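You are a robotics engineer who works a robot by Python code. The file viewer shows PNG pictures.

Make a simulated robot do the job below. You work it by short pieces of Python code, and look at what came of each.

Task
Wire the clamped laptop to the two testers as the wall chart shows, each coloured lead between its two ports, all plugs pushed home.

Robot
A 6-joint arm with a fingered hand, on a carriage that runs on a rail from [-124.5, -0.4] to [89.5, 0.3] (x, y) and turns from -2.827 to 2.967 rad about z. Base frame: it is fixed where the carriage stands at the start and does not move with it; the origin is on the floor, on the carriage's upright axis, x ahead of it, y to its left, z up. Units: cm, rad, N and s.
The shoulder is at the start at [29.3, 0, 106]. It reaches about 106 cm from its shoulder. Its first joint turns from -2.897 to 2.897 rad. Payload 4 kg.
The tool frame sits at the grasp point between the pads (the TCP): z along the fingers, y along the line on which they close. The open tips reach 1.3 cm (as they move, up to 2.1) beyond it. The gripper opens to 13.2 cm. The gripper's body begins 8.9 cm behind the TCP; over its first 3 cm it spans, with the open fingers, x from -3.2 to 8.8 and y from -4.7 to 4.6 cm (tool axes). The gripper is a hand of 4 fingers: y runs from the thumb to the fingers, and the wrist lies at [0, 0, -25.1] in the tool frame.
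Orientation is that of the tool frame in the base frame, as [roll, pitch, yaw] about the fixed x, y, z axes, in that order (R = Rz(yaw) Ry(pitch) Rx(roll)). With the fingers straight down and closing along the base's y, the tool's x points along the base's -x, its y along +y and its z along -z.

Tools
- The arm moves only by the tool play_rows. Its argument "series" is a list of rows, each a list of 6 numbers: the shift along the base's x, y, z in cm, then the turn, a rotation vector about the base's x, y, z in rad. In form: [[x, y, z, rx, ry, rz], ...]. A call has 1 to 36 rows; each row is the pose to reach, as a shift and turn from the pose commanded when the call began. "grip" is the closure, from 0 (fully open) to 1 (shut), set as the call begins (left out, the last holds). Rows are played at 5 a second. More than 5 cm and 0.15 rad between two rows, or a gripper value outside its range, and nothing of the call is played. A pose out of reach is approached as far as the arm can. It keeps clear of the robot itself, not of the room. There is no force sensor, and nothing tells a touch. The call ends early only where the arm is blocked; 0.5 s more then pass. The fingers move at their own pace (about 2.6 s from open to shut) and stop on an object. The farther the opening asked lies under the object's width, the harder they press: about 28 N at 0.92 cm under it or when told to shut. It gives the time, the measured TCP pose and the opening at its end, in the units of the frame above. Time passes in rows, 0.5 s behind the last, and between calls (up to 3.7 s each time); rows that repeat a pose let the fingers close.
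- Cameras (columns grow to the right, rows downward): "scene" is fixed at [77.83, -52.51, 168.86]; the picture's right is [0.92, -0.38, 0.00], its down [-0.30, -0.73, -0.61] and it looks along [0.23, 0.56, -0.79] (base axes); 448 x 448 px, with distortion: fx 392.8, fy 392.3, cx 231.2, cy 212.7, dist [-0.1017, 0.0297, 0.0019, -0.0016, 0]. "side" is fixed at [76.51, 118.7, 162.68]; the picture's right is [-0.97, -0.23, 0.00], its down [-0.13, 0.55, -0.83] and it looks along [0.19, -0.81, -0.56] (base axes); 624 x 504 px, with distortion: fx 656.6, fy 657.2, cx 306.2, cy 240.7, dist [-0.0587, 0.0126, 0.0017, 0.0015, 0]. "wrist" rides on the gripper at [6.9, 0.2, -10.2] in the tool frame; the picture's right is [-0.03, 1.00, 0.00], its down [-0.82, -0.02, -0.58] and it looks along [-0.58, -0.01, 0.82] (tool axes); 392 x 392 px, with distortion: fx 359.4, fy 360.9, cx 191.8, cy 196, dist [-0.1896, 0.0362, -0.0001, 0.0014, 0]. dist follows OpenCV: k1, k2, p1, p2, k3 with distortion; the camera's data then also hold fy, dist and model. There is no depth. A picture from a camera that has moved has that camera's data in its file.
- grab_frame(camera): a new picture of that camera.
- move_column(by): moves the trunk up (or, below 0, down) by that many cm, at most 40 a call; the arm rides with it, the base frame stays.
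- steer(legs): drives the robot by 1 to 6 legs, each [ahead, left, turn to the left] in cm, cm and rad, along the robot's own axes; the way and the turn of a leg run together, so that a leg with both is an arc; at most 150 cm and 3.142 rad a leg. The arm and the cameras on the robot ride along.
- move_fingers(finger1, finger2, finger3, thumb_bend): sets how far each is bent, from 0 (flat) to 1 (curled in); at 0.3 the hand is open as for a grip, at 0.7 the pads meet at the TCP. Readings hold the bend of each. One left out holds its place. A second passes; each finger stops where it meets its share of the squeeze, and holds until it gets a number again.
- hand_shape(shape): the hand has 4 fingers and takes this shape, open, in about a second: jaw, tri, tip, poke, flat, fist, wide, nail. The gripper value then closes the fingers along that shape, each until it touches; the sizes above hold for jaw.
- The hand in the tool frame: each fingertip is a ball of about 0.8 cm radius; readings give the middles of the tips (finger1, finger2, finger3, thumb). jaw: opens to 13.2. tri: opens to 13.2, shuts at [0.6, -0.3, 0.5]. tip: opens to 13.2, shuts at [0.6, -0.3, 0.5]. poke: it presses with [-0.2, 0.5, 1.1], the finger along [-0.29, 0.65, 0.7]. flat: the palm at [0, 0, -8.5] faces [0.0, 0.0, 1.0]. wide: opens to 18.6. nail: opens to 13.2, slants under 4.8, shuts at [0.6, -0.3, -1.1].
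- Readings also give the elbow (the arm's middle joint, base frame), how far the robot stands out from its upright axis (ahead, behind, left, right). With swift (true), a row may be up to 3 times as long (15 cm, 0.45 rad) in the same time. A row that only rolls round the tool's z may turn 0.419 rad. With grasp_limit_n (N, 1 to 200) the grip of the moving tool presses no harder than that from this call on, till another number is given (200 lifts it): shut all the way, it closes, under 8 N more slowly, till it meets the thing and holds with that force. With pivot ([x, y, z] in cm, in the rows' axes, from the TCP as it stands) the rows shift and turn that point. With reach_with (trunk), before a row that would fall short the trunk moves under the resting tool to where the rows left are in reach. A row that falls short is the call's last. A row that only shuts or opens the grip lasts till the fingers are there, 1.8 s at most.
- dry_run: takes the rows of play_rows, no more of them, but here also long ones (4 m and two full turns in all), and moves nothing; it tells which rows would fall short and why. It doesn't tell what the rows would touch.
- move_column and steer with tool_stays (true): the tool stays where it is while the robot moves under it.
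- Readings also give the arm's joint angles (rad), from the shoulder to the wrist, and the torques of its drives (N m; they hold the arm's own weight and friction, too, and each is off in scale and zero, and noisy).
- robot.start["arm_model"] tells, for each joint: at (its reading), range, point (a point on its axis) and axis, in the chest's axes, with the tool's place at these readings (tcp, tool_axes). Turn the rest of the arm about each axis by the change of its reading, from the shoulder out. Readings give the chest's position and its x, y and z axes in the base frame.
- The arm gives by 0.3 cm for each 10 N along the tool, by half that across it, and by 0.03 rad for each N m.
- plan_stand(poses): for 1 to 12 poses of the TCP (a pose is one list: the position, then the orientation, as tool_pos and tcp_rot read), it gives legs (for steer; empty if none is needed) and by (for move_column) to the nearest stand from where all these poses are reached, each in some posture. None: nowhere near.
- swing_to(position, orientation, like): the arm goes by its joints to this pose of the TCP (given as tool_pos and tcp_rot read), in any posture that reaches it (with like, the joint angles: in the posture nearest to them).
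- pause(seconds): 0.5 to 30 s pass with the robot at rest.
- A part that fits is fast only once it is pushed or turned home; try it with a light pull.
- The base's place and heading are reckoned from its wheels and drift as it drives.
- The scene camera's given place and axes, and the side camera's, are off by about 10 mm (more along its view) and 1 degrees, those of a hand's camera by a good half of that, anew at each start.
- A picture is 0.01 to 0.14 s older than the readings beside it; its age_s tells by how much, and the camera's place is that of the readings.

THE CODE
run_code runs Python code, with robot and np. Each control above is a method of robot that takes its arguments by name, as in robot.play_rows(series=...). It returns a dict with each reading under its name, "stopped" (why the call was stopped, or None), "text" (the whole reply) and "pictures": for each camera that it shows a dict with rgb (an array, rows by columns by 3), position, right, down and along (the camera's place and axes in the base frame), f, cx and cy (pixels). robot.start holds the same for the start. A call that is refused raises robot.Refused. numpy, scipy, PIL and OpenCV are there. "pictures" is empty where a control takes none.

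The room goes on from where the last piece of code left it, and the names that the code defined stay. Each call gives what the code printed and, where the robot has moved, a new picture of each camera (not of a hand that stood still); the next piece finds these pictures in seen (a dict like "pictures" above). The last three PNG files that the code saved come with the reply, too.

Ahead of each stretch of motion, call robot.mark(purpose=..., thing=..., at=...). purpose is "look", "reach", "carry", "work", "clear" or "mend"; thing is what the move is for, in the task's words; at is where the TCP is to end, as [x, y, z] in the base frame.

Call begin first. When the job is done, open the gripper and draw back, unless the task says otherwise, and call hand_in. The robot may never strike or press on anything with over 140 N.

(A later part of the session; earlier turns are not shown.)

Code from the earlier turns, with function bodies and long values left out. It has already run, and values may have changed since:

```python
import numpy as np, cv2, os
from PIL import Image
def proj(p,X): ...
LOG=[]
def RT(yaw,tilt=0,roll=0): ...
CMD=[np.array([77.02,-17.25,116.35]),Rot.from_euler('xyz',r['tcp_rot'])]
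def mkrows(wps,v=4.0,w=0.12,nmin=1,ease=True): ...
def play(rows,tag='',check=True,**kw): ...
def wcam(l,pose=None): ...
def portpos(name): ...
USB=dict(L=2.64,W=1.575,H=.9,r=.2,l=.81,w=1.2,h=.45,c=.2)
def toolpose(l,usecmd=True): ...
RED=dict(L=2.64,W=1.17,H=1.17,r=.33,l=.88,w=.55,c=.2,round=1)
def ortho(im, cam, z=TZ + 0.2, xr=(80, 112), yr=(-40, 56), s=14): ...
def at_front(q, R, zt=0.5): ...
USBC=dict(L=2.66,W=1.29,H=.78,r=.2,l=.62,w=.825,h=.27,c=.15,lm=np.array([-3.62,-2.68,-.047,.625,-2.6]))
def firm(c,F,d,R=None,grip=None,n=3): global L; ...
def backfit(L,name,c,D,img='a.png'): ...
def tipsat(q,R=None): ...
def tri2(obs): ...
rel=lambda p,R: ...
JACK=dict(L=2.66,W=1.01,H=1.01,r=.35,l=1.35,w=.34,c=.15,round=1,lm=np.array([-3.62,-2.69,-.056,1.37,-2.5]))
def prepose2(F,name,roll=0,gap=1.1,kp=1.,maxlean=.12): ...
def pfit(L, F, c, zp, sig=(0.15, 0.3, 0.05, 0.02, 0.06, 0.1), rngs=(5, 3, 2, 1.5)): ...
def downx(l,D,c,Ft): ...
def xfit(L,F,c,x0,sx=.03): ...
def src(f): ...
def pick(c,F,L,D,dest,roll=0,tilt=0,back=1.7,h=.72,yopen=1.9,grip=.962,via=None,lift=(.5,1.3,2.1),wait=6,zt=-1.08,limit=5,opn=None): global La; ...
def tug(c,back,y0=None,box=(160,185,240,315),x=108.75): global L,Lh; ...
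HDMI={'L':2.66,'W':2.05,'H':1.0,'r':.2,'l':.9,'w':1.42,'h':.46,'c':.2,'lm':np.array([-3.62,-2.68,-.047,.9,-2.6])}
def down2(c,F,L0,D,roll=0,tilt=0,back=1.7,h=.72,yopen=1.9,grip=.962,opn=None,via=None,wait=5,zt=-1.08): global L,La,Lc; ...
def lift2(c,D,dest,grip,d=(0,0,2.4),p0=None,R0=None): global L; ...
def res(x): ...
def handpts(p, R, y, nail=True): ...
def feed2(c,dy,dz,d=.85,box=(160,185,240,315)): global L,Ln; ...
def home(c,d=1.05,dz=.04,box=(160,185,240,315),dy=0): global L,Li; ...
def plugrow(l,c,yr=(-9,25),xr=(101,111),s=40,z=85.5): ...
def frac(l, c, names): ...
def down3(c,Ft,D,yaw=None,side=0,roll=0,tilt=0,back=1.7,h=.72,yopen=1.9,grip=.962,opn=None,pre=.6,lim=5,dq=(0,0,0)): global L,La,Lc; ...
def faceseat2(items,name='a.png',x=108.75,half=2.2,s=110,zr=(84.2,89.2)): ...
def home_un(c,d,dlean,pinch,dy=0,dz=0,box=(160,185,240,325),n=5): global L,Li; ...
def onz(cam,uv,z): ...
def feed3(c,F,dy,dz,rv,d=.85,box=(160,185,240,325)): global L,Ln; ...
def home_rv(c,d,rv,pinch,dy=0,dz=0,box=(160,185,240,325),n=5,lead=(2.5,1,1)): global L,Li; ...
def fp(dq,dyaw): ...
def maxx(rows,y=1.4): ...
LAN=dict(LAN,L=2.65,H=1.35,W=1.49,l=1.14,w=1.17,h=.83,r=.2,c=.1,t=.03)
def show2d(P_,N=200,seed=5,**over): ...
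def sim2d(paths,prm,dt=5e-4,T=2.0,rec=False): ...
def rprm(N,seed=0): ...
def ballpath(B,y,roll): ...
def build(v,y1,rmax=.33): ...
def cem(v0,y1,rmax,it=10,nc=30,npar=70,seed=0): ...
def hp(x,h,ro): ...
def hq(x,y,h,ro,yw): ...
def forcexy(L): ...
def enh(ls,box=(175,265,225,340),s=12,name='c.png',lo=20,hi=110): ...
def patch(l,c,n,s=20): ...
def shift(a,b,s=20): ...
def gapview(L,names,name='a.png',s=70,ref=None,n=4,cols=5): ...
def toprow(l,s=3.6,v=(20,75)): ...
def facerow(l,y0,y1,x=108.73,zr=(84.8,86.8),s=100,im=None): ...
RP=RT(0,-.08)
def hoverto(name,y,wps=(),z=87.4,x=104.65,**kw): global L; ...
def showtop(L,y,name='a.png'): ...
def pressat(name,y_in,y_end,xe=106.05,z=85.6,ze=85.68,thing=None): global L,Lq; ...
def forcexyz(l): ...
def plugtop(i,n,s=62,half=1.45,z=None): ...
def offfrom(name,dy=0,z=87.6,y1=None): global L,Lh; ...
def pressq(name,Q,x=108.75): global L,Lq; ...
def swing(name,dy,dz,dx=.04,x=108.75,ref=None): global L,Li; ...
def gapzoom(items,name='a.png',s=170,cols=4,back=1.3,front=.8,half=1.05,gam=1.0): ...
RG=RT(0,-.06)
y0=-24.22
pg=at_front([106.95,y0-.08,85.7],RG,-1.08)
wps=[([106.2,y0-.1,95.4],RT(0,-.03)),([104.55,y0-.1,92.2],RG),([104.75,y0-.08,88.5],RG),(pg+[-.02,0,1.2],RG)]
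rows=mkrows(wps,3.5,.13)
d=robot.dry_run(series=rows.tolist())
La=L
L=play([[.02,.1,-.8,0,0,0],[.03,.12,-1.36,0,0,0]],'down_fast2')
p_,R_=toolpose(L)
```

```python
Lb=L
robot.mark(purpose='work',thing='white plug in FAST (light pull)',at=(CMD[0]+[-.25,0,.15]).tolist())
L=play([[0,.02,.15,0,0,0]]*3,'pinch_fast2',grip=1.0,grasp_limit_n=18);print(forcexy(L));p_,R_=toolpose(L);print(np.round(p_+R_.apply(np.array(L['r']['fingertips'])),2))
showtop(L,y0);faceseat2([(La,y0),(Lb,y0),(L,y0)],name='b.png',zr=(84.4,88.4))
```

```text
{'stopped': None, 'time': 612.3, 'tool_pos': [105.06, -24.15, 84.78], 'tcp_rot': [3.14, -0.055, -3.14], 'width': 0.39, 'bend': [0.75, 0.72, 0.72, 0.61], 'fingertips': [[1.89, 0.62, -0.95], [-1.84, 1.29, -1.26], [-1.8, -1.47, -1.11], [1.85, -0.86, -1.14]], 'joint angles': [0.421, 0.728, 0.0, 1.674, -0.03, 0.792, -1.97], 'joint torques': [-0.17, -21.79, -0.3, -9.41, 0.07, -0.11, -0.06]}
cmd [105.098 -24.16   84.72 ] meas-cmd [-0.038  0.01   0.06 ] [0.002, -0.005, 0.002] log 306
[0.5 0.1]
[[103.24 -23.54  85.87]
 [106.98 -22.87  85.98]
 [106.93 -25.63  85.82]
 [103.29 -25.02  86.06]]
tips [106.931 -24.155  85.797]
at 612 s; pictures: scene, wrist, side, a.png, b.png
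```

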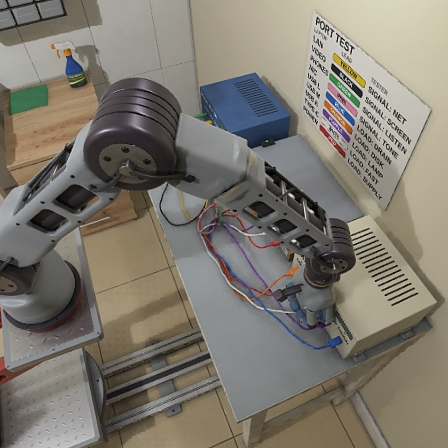

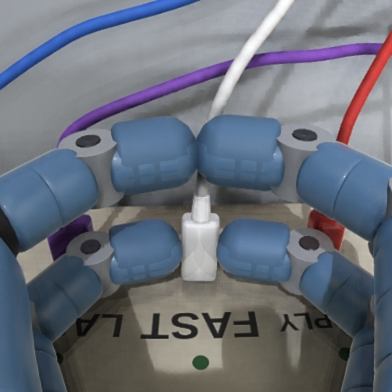

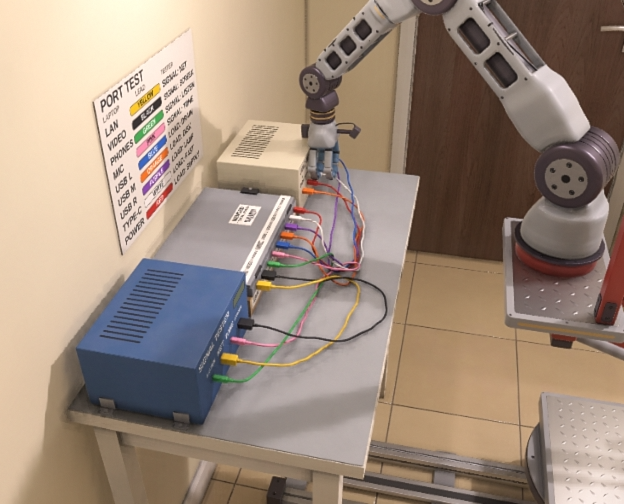

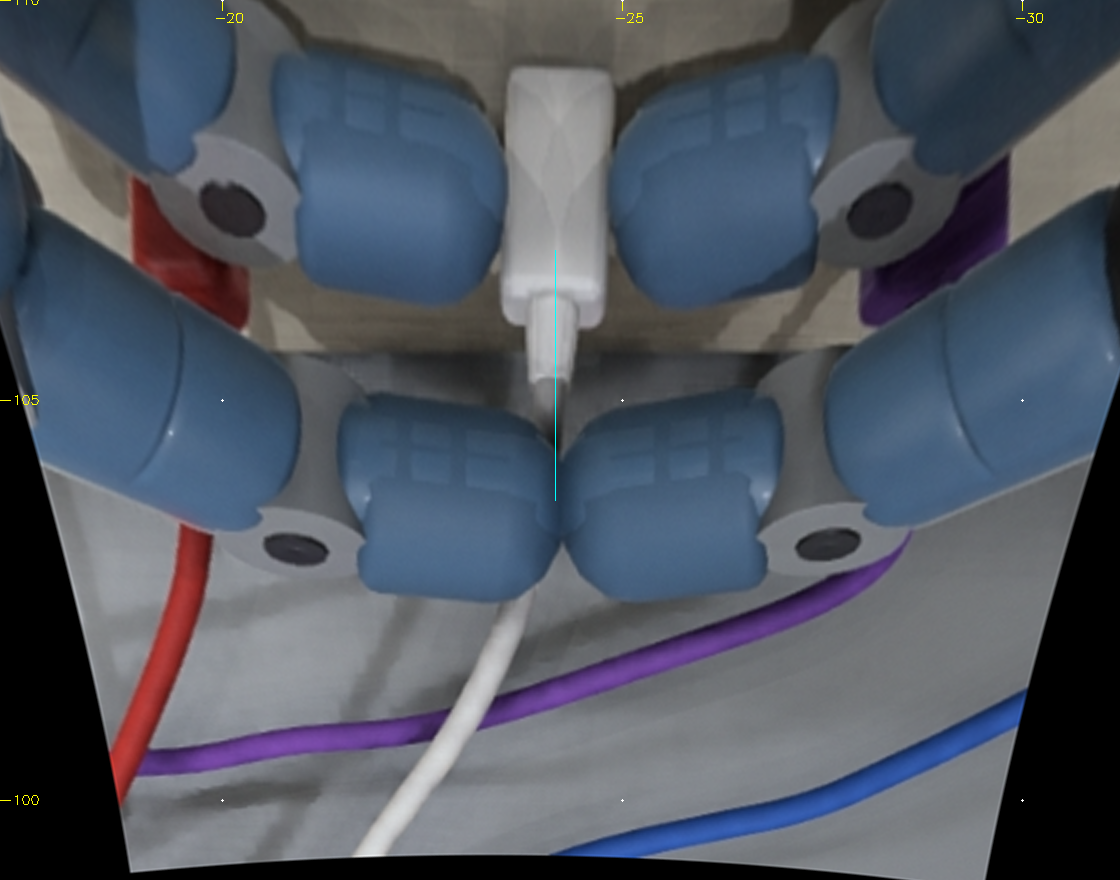

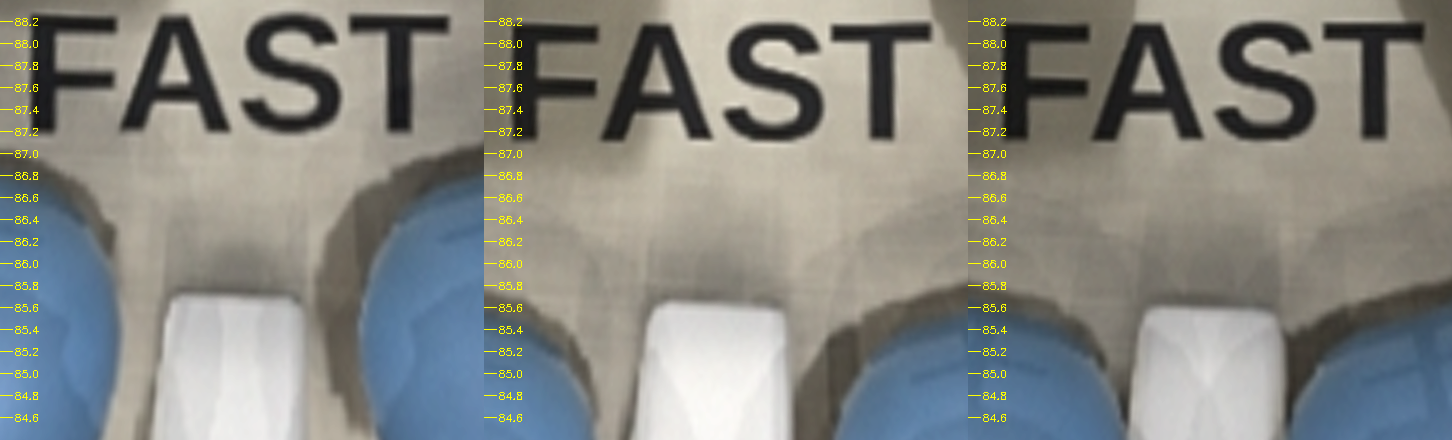

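```python
Lc=L
L=play([[-.03,0,.03,0,0,0],[-.12,0,.06,0,0,0],[-.22,0,.08,0,0,0]],'pull_fast2');print(forcexy(L));p_,R_=toolpose(L);print(np.round(p_+R_.apply(np.array(L['r']['fingertips'])),2))
showtop(L,y0);faceseat2([(Lb,y0),(Lc,y0),(L,y0)],name='b.png',zr=(84.4,88.4))
```

```text
{'stopped': None, 'time': 613.4, 'tool_pos': [104.92, -24.1, 84.73], 'tcp_rot': [3.141, -0.055, 3.142], 'width': 0.15, 'bend': [0.76, 0.73, 0.73, 0.86], 'fingertips': [[1.74, 0.41, -1.17], [-1.76, 1.13, -1.25], [-1.78, -1.16, -1.15], [1.75, -0.68, -1.19]], 'joint angles': [0.421, 0.723, 0.0, 1.682, -0.031, 0.789, -1.969], 'joint torques': [-0.2, -21.85, -0.31, -8.19, -0.03, 0.57, -0.02]}
cmd [104.878 -24.16   84.8  ] meas-cmd [ 0.042  0.06  -0.07 ] [0.001, -0.005, 0.0] log 307
[-1.9  1.2]
[[103.26 -23.71  86.11]
 [106.76 -22.99  85.99]
 [106.78 -25.28  85.89]
 [103.25 -24.8   86.13]]
tips [106.792 -24.117  85.818]
at 613 s; pictures: scene, wrist, side, a.png, b.png
```

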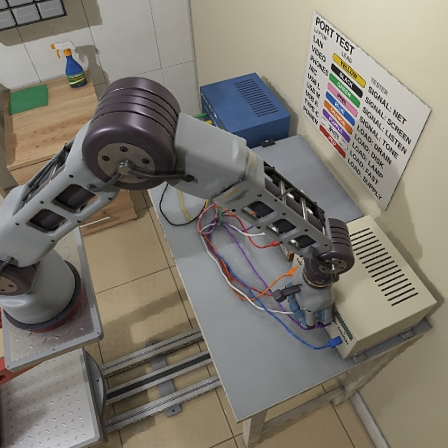

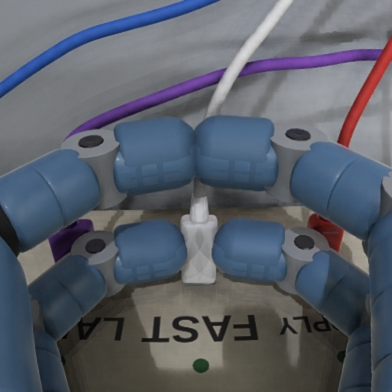

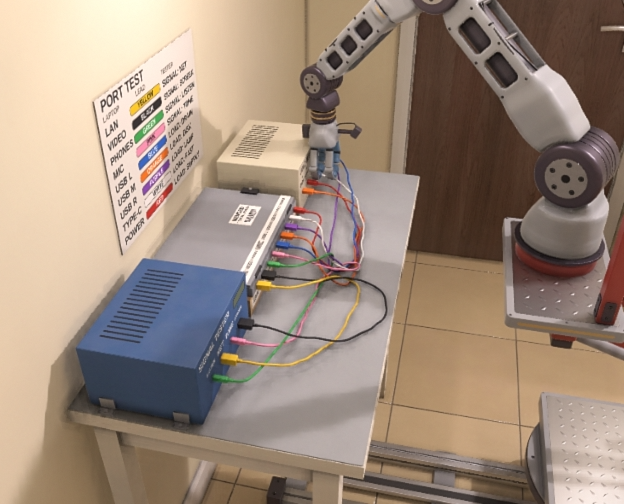

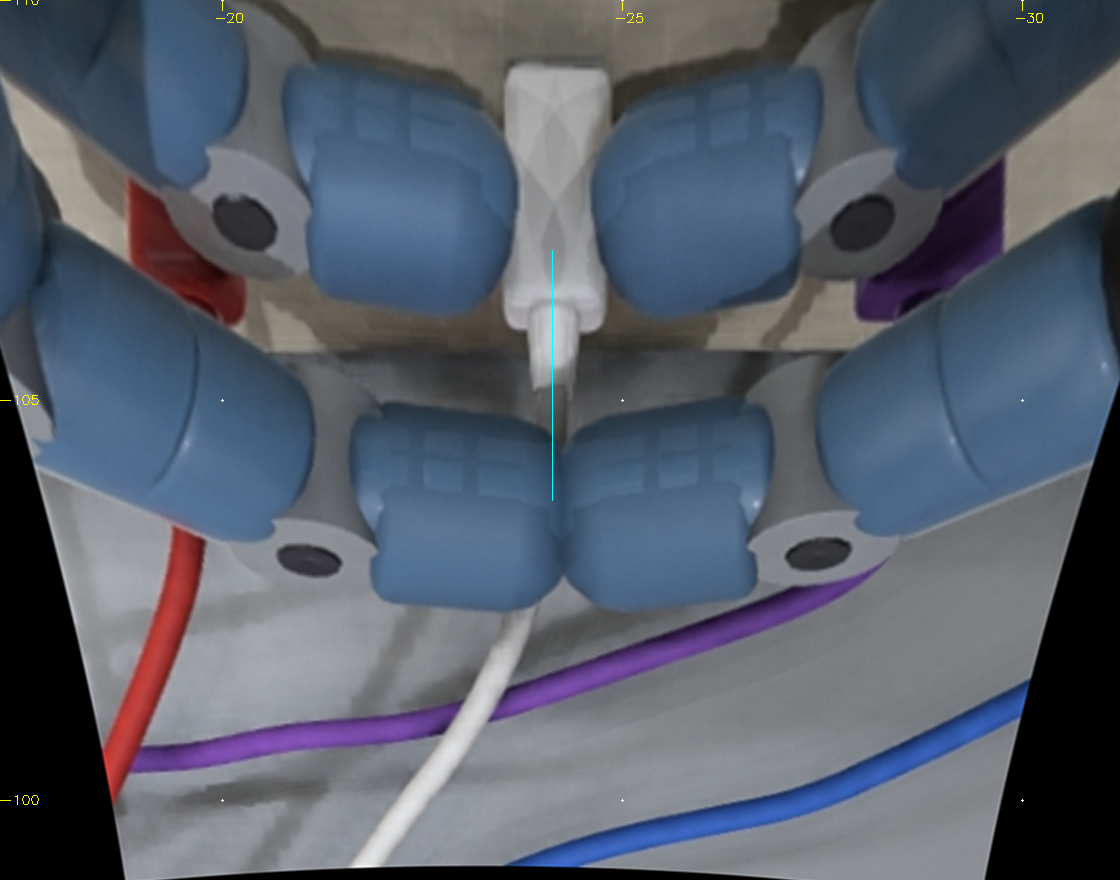

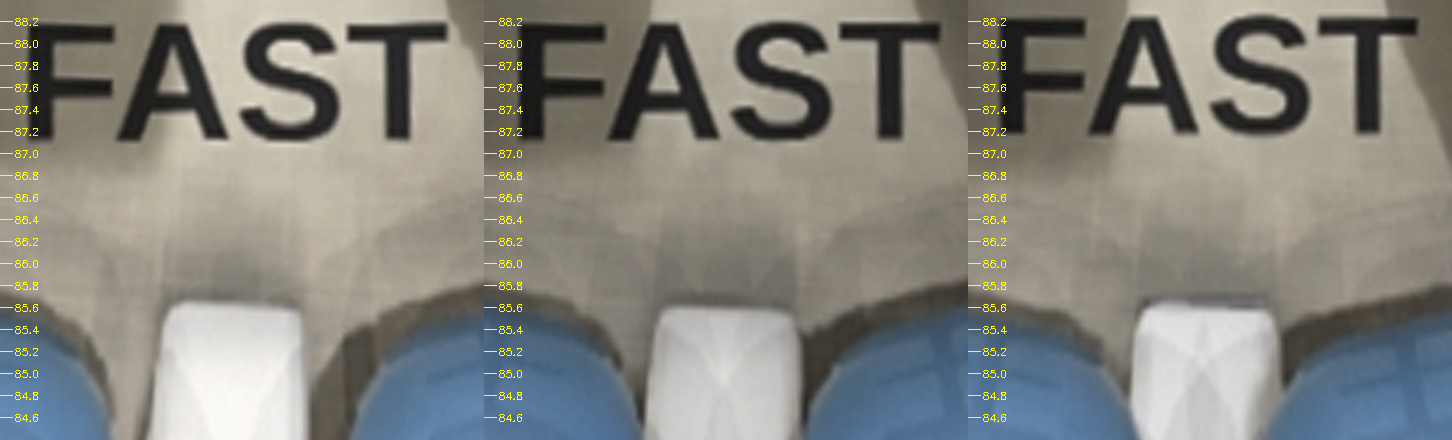

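```python
Ld=L
L=play([[-.05,0,.14,0,0,0],[-.14,0,.22,0,0,0]],'pull_fast3');print(forcexy(L));p_,R_=toolpose(L);print(np.round(p_+R_.apply(np.array(L['r']['fingertips'])),2))
showtop(L,y0);faceseat2([(Lb,y0),(Ld,y0),(L,y0)],name='b.png',zr=(84.4,88.4))
```

```text
{'stopped': None, 'time': 614.3, 'tool_pos': [104.78, -24.19, 84.81], 'tcp_rot': [3.141, -0.057, -3.14], 'width': 0.12, 'bend': [0.76, 0.73, 0.73, 0.86], 'fingertips': [[1.74, 0.41, -1.17], [-1.85, 1.17, -1.09], [-1.78, -1.16, -1.15], [1.75, -0.68, -1.19]], 'joint angles': [0.422, 0.721, 0.0, 1.681, -0.033, 0.792, -1.97], 'joint torques': [0.98, -22.09, -0.09, -7.7, -0.31, 1.03, 0.0]}
cmd [104.738 -24.16   85.02 ] meas-cmd [ 0.042 -0.03  -0.21 ] [0.001, -0.003, 0.002] log 308
[-4.4  0.1]
[[103.19 -23.75  86.23]
 [106.77 -22.99  85.94]
 [106.71 -25.32  86.  ]
 [103.19 -24.84  86.25]]
tips [106.722 -24.159  85.934]
at 614 s; pictures: scene, wrist, side, a.png, b.png
```

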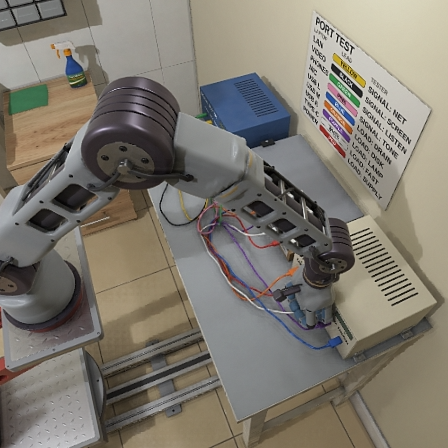

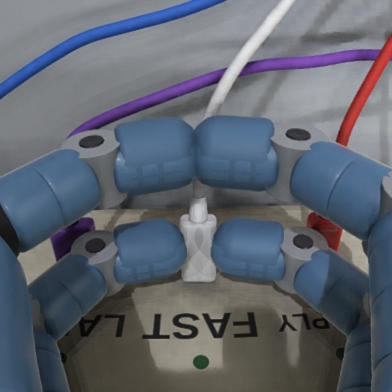

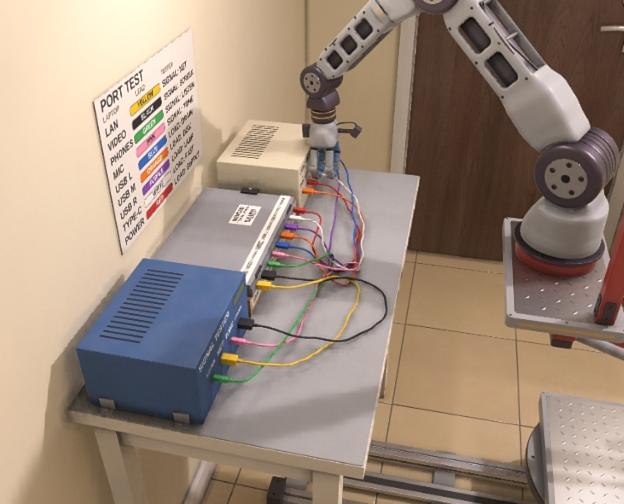

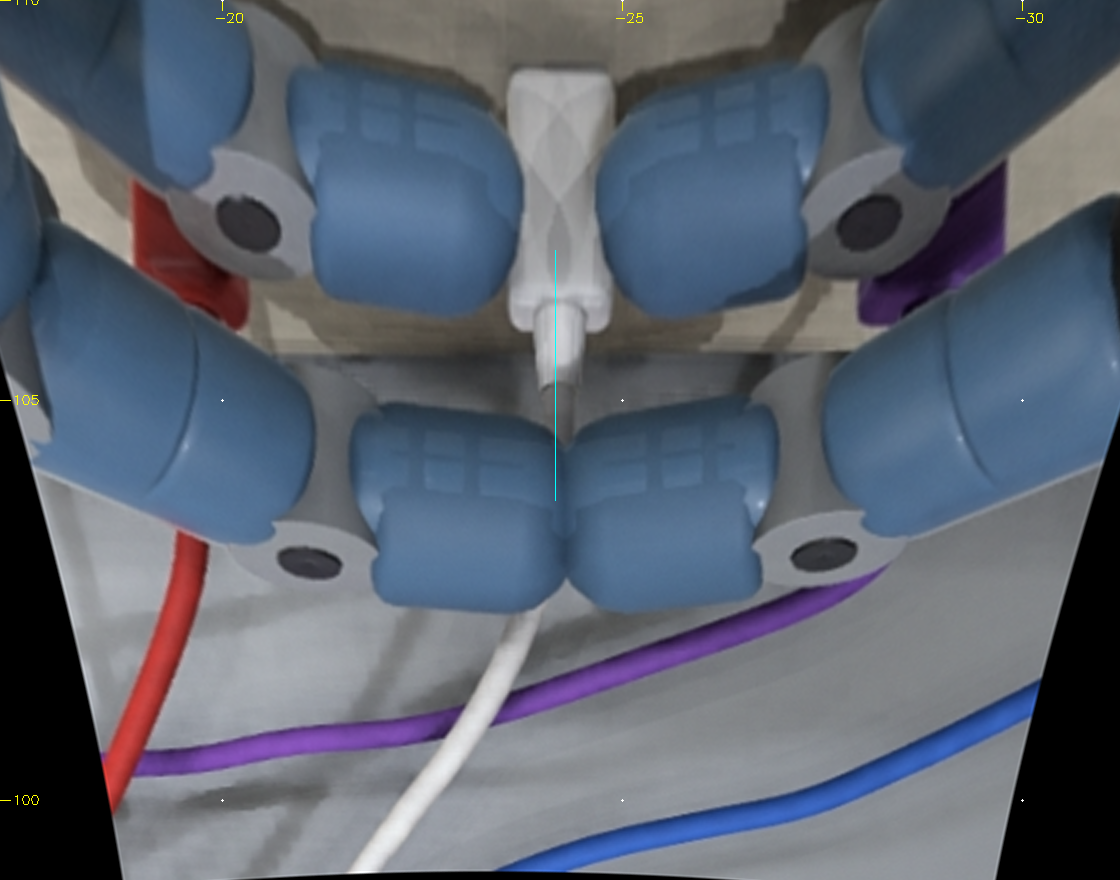

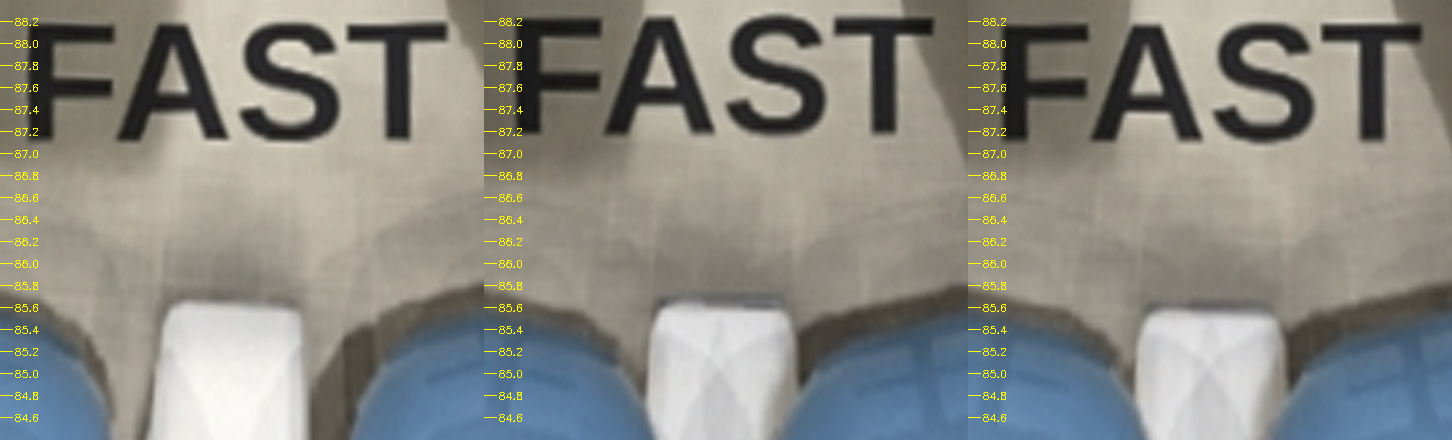

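```python
Le=L
robot.mark(purpose='work',thing='white plug in FAST (push home)',at=(CMD[0]+[.45,0,.08]).tolist())
L=play([[.3,-.02,.05,0,0,0],[.6,-.04,.08,0,0,0],[.85,-.05,.08,0,0,0]],'home_fast3');print(forcexy(L));p_,R_=toolpose(L);print(np.round(p_+R_.apply(np.array(L['r']['fingertips'])),2))
showtop(L,y0);faceseat2([(Lb,y0),(Le,y0),(L,y0)],name='b.png',zr=(84.4,88.4))
```

```text
{'stopped': None, 'time': 615.4, 'tool_pos': [105.43, -24.16, 85.09], 'tcp_rot': [3.139, -0.059, -3.14], 'width': 0.08, 'bend': [0.76, 0.73, 0.73, 0.86], 'fingertips': [[1.74, 0.41, -1.17], [-1.85, 1.17, -1.09], [-1.78, -1.16, -1.15], [1.75, -0.68, -1.19]], 'joint angles': [0.419, 0.73, 0.0, 1.66, -0.031, 0.806, -1.969], 'joint torques': [-1.36, -22.87, -0.09, -13.16, 0.25, -0.93, 0.06]}
cmd [105.588 -24.21   85.1  ] meas-cmd [-0.158  0.05  -0.01 ] [0.003, -0.001, 0.001] log 309
[4.3 0.6]
[[103.77 -23.79  86.35]
 [107.35 -23.02  86.07]
 [107.29 -25.35  86.13]
 [103.77 -24.88  86.37]]
tips [107.302 -24.192  86.058]
at 616 s; pictures: scene, wrist, side, a.png, b.png
```

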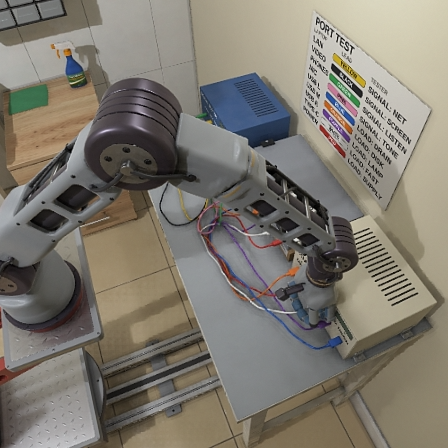

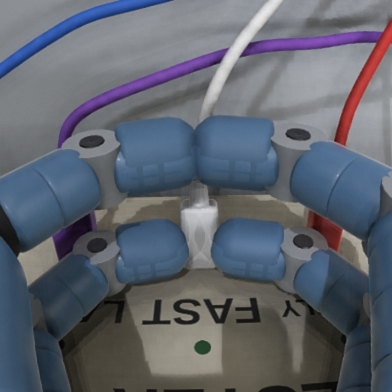

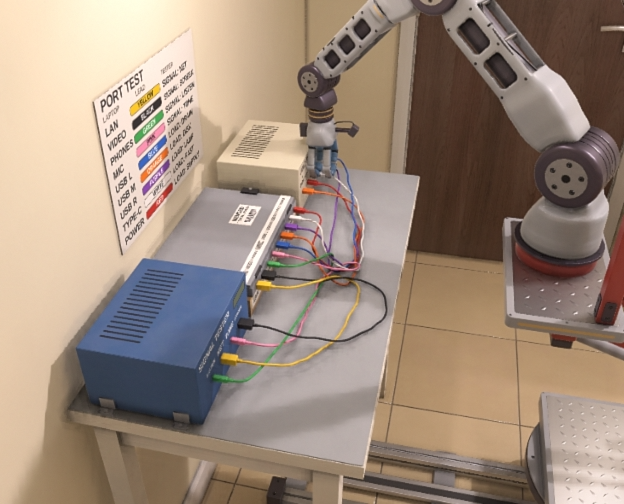

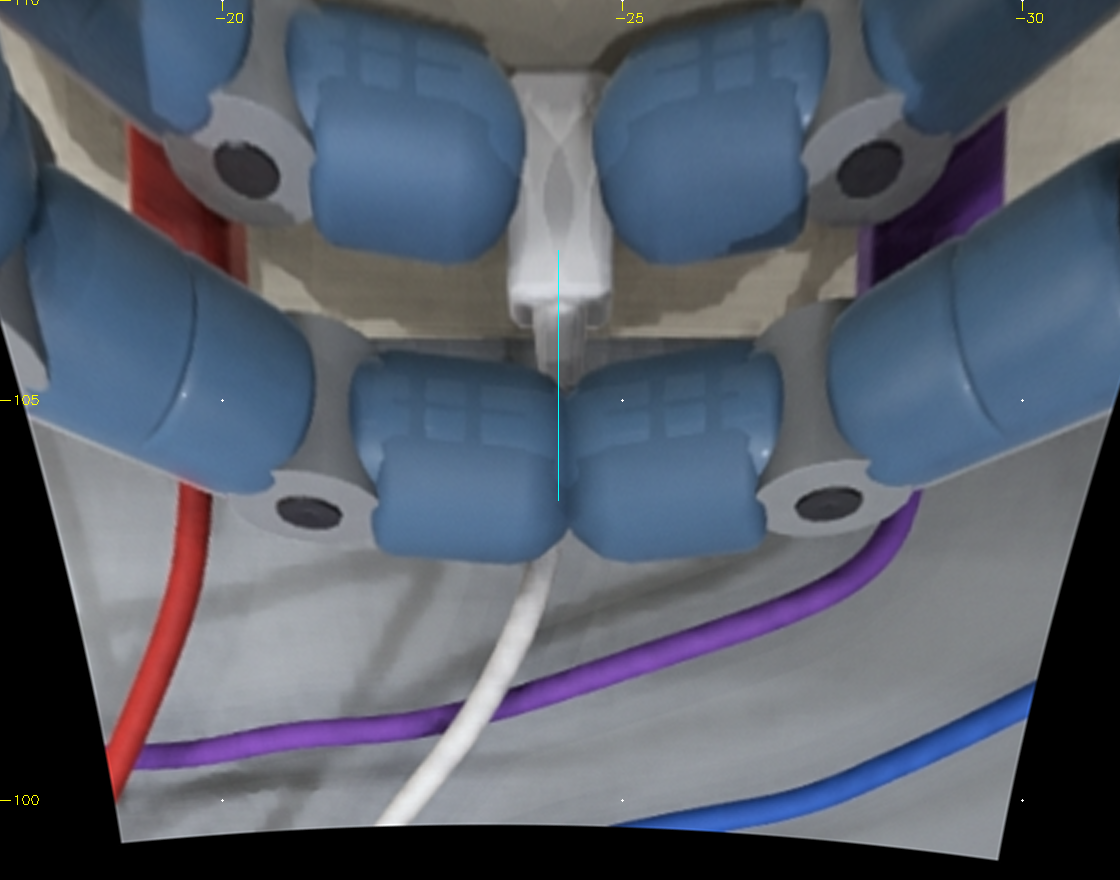

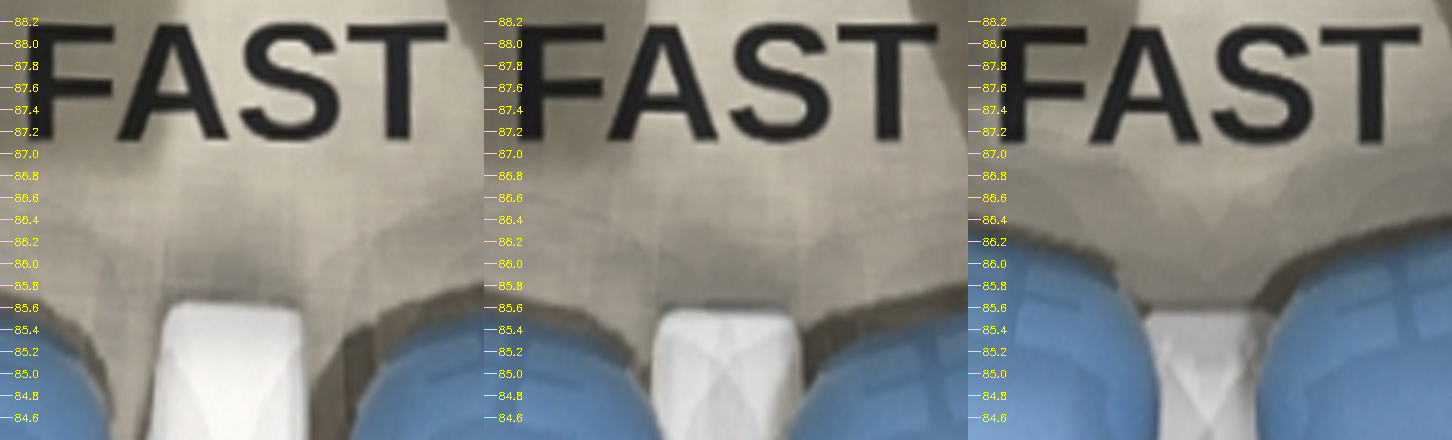

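```python
Lf=L
robot.mark(purpose='reach',thing='white plug in FAST (press home again)',at=at_front([104.65,-24.25,87.3],RP,-1.08).tolist())
ph=at_front([104.7,-24.27,87.3],RP,-1.08)
rows=np.vstack([[-.14,0,.08,0,0,0],[-.2,0,.6,0,0,0],np.r_[(ph-CMD[0])*[.4,.5,1.0],(RP*CMD[1].inv()).as_rotvec()*.5],np.r_[ph-CMD[0],(RP*CMD[1].inv()).as_rotvec()]])
L=play(rows,'hover_fast4',grip=.9,grasp_limit_n=200);print(forcexy(L));showtop(L,y0);faceseat2([(La,y0),(Lf,y0),(L,y0)],name='b.png',zr=(84.4,88.4))
```

```text
{'stopped': None, 'time': 617.1, 'tool_pos': [102.73, -24.26, 86.2], 'tcp_rot': [-3.141, -0.075, -3.141], 'width': 1.29, 'bend': [0.72, 0.71, 0.71, 0.56], 'fingertips': [[1.8, 1.41, -1.07], [-1.75, 1.56, -1.14], [-1.78, -1.49, -1.15], [1.69, -1.56, -1.04]], 'joint angles': [0.435, 0.674, 0.0, 1.73, -0.045, 0.805, -1.974], 'joint torques': [0.1, -22.69, -0.21, -9.94, -0.07, 0.11, 0.04]}
cmd [102.819 -24.27   86.367] meas-cmd [-0.089  0.01  -0.167] [-0.001, -0.005, 0.001] log 310
[-0.5  0. ]
tips [104.681 -24.254  87.302]
at 617 s; pictures: scene, wrist, side, a.png, b.png
```

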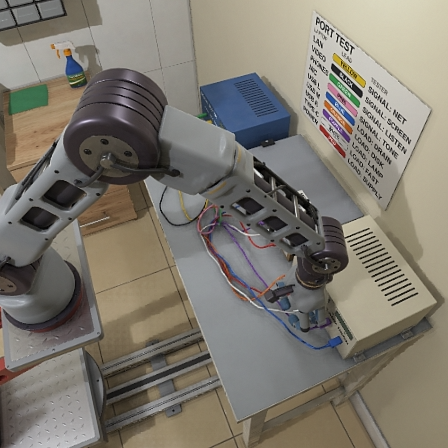

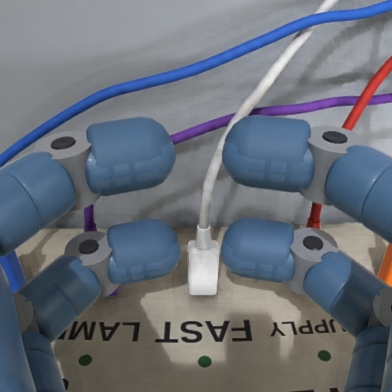

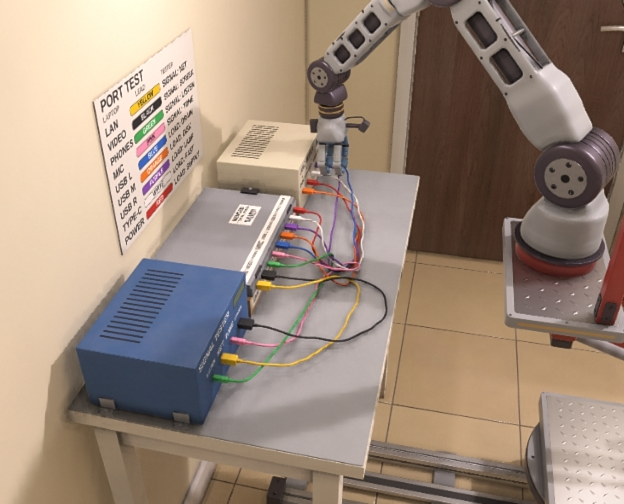

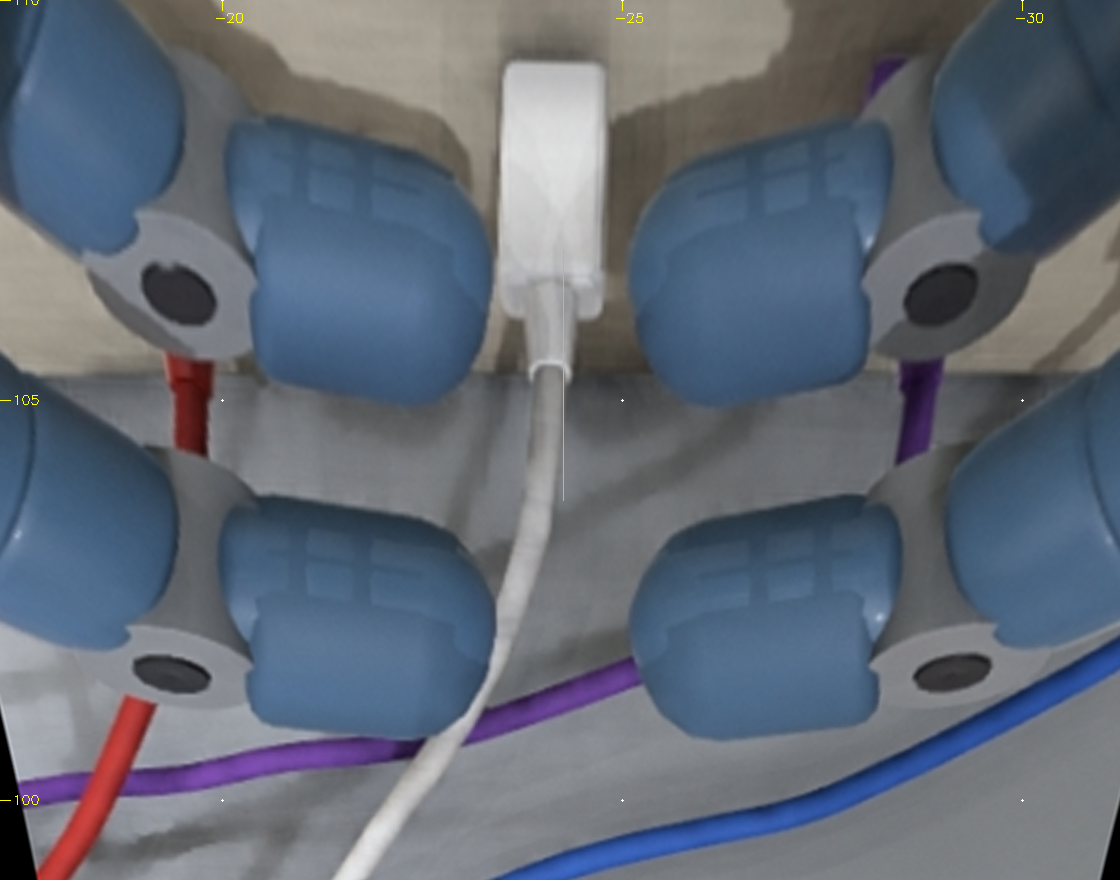

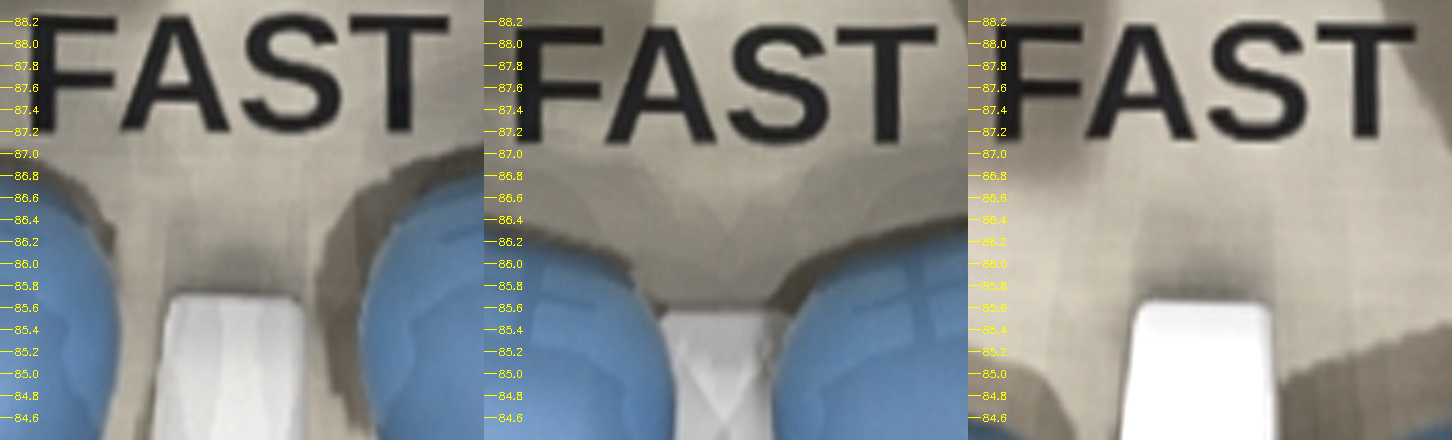

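```python
def rearview(items,name='a.png',s=120,cols=6,x=106.1):
    T_=[]
    for i,nm in items:
        l=LOG[i];cam=wcam(l);x0,y0_,z0=portpos(nm)[0];D={'usb':USB,'c':USBC,'pow':RED,'jack':JACK,'hdmi':HDMI,'lan':LAN}[portpos(nm)[1]]
        ys=np.arange(y0_+1.0,y0_-1.0,-1/s);zs=np.arange(z0+1.0,z0-1.6,-1/s);Y,Z=np.meshgrid(ys,zs)
        uv=proj(cam,np.stack([np.full(Y.size,x0-D['L']-.03),Y.ravel(),Z.ravel()],1)).astype(np.float32).reshape(*Y.shape,2)
        t=np.clip(255*(cv2.remap(l['p']['wrist']['rgb'],uv[...,0],uv[...,1],cv2.INTER_CUBIC)/255.)**.65,0,255).astype(np.uint8)[:int(2.6*s)-1,:int(2*s)-1].copy()
        cv2.rectangle(t,(int((1-D['W']/2)*s),int((1-D['H']/2)*s)),(int((1+D['W']/2)*s),int((1+D['H']/2)*s)),(0,255,0),1)
        cv2.putText(t,'%d %s'%(i,nm),(4,14),0,.5,(255,255,0),1);T_.append(t)
    while len(T_)%cols: T_.append(T_[0]*0)
    Image.fromarray(np.vstack([np.hstack(T_[k:k+cols]) for k in range(0,len(T_),cols)])).save(name)
rearview([(i,n) for n in ('SUPPLY','FAST','LAMP') for i in (304,305,306,307,308,310)])
for r in (.15,-.15):
    R=RT(0,-.06,r);print(r,np.round(R.apply([[-1.8,1,-1.08],[-1.8,-1,-1.08]]),2))
print(LAN,HDMI)
print(sorted(set((l['r'].get('shape'),) for l in LOG)))
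```

```text
0.15 [[ 1.86  0.84  1.11]
 [ 1.86 -1.13  0.81]]
-0.15 [[ 1.86  1.13  0.81]
 [ 1.86 -0.84  1.11]]
{'L': 2.65, 'W': 1.49, 'H': 1.35, 'r': 0.2, 'l': 1.14, 'w': 1.17, 'h': 0.83, 'c': 0.1, 'lm': array([-3.62, -2.68, -0.05,  1.1 , -2.55]), 't': 0.03} {'L': 2.67, 'W': 1.94, 'H': 1.06, 'r': 0.2, 'l': 0.79, 'w': 1.4, 'h': 0.45, 'c': 0.2, 'lm': array([-3.62 , -2.69 , -0.047,  0.79 , -2.61 ]), 't': 0.0}
[('fingers',), ('jaw',), ('nail',)]
at 617 s; pictures: a.png
```

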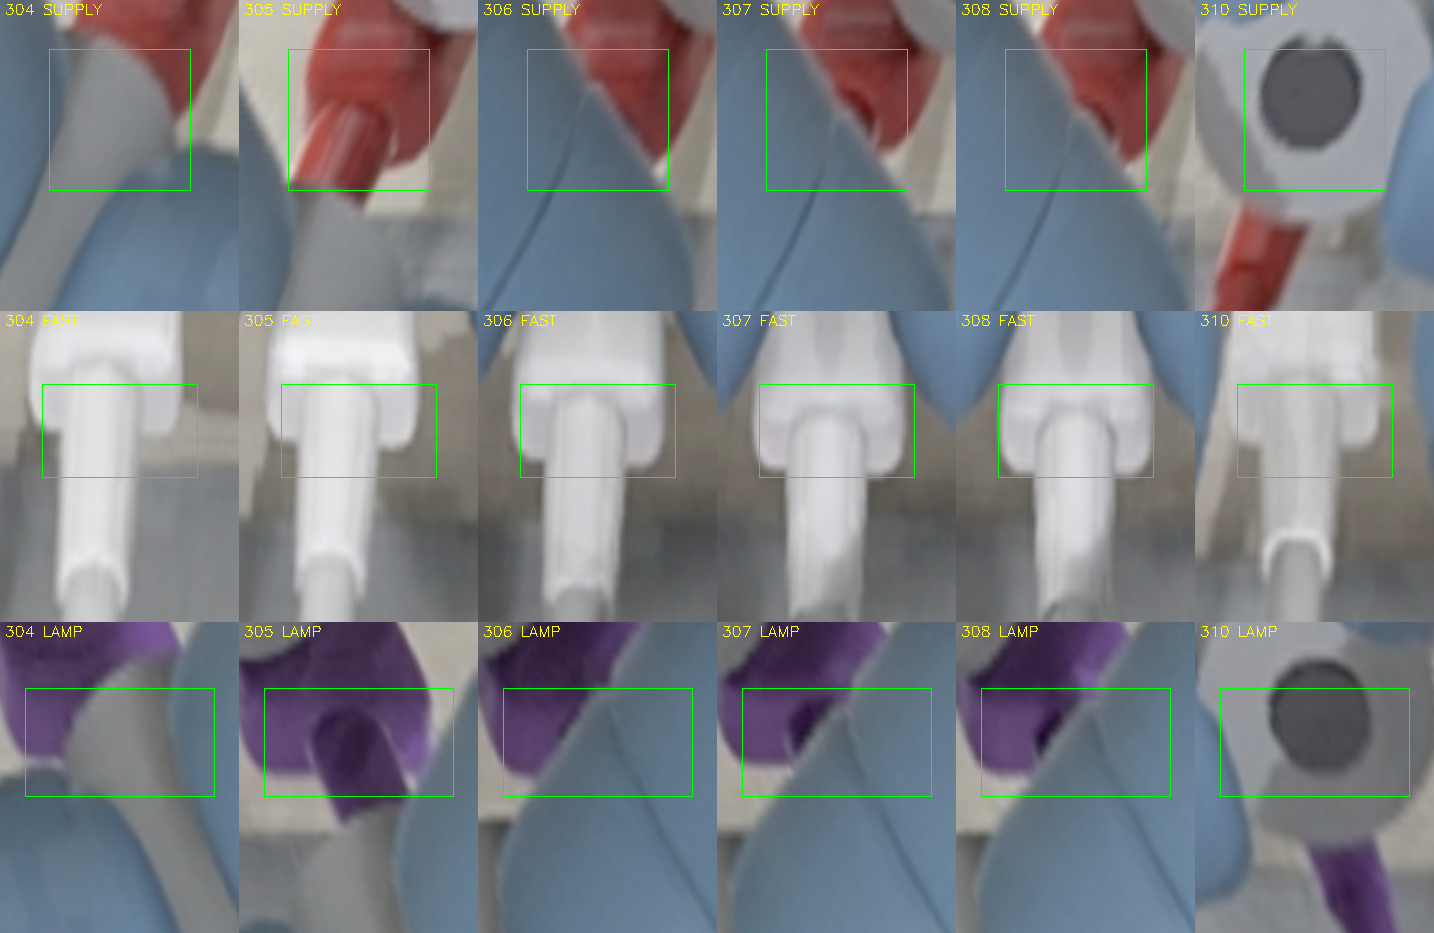

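```python
def faceall(i,yr,zr=(84,92.6),x=108.75,s=40):
    l=LOG[i];cam=wcam(l);ys=np.arange(yr[1],yr[0],-1/s);zs=np.arange(zr[1],zr[0],-1/s);Y,Z=np.meshgrid(ys,zs)
    uv=proj(cam,np.stack([np.full(Y.size,x),Y.ravel(),Z.ravel()],1)).astype(np.float32).reshape(*Y.shape,2)
    t=cv2.remap(l['p']['wrist']['rgb'],uv[...,0],uv[...,1],cv2.INTER_CUBIC).copy();cv2.putText(t,str(i),(4,20),0,.7,(255,255,0),2);return t
Image.fromarray(np.vstack([faceall(i,(-36.5,-11.8)) for i in (176,224,310)])).save('a.png')
```

```text
at 617 s; pictures: a.png
```

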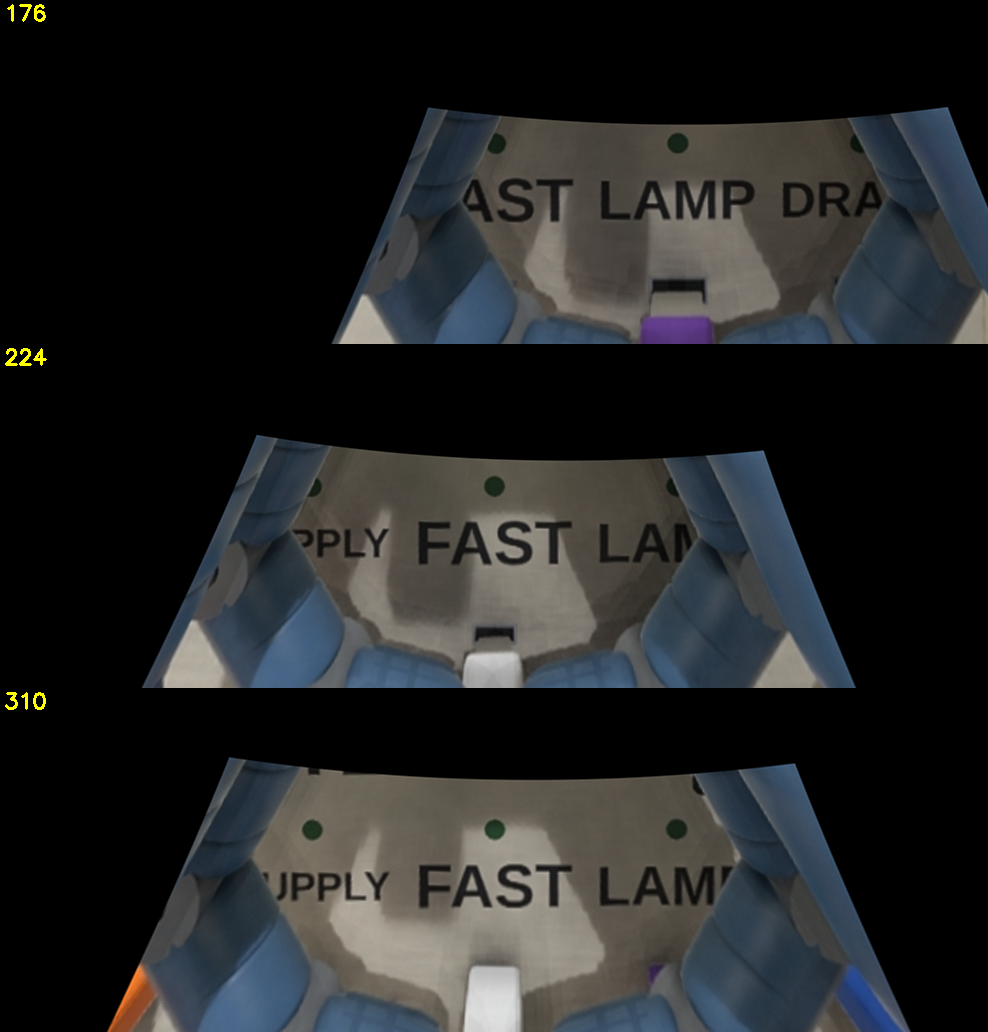

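```python
def HT(nm): return 85.25+{'usb':USB,'c':USBC,'pow':RED,'jack':JACK,'hdmi':HDMI,'lan':LAN}[portpos(nm)[1]]['H']/2
def pairpose(a,b,dz,x=106.45):
    ya,yb=portpos(a)[0][1],portpos(b)[0][1];R=RT(0,-.06,(HT(a)-HT(b))/(ya-yb));return at_front([x+portpos(a)[0][0]-108.75,(ya+yb)/2-.06,(HT(a)+HT(b))/2+.9+dz],R,-1.08),R
def pairview(ls,a,b,name='a.png',s=75):
    ym=(portpos(a)[0][1]+portpos(b)[0][1])/2;T_=[]
    for l in ls:
        t=ortho(l['p']['wrist']['rgb'],wcam(l),z=85.25,xr=(103.4,109.8),yr=(ym-4.6,ym+4.6),s=s).copy();cv2.putText(t,l['tag'],(250,40),0,.6,(0,255,255),2);T_.append(t)
    while len(T_)%2: T_.append(T_[0]*0)
    Image.fromarray(np.vstack([np.hstack(T_[k:k+2]) for k in range(0,len(T_),2)])).save(name)
def pairhover(a,b,wps=(),dz=1.0):
    global L,La
    p,R=pairpose(a,b,dz);g=1-(abs(portpos(a)[0][1]-portpos(b)[0][1])/2-.8)/6.6
    robot.mark(purpose='reach',thing='plugs in %s and %s (check that they are fast)'%(a,b),at=p.tolist())
    rows=mkrows(list(wps)+[(p,R)],3.5,.13);print(maxx(rows,2.3))
    L=La=play(rows,'over_%s'%a.lower(),grip=round(g,3));p_,R_=toolpose(L);print(np.round(p_+R_.apply(np.array(L['r']['fingertips'])),2));pairview([L],a,b)
pairhover('DISK','SUPPLY')
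```

```text
[105.2 105.6 106.1 106.5 106.7]
{'stopped': None, 'time': 618.5, 'tool_pos': [104.47, -17.36, 86.72], 'tcp_rot': [-3.117, -0.058, -3.14], 'width': 2.87, 'bend': [0.66, 0.66, 0.66, 0.5], 'fingertips': [[1.85, 2.27, -1.17], [-1.79, 2.38, -1.01], [-1.79, -2.31, -1.14], [1.81, -2.25, -1.17]], 'joint angles': [0.302, 0.644, 0.0, 1.78, -0.059, 0.766, -1.829], 'joint torques': [0.11, -21.6, -0.12, -10.0, 0.05, 0.09, -0.01]}
cmd [104.588 -17.408  86.698] meas-cmd [-0.118  0.048  0.022] [0.005, -0.002, 0.003] log 311
[[102.81 -15.03  87.93]
 [106.43 -14.92  87.56]
 [106.45 -19.6   87.8 ]
 [102.86 -19.54  88.04]]
at 618 s; pictures: scene, wrist, side, a.png
```

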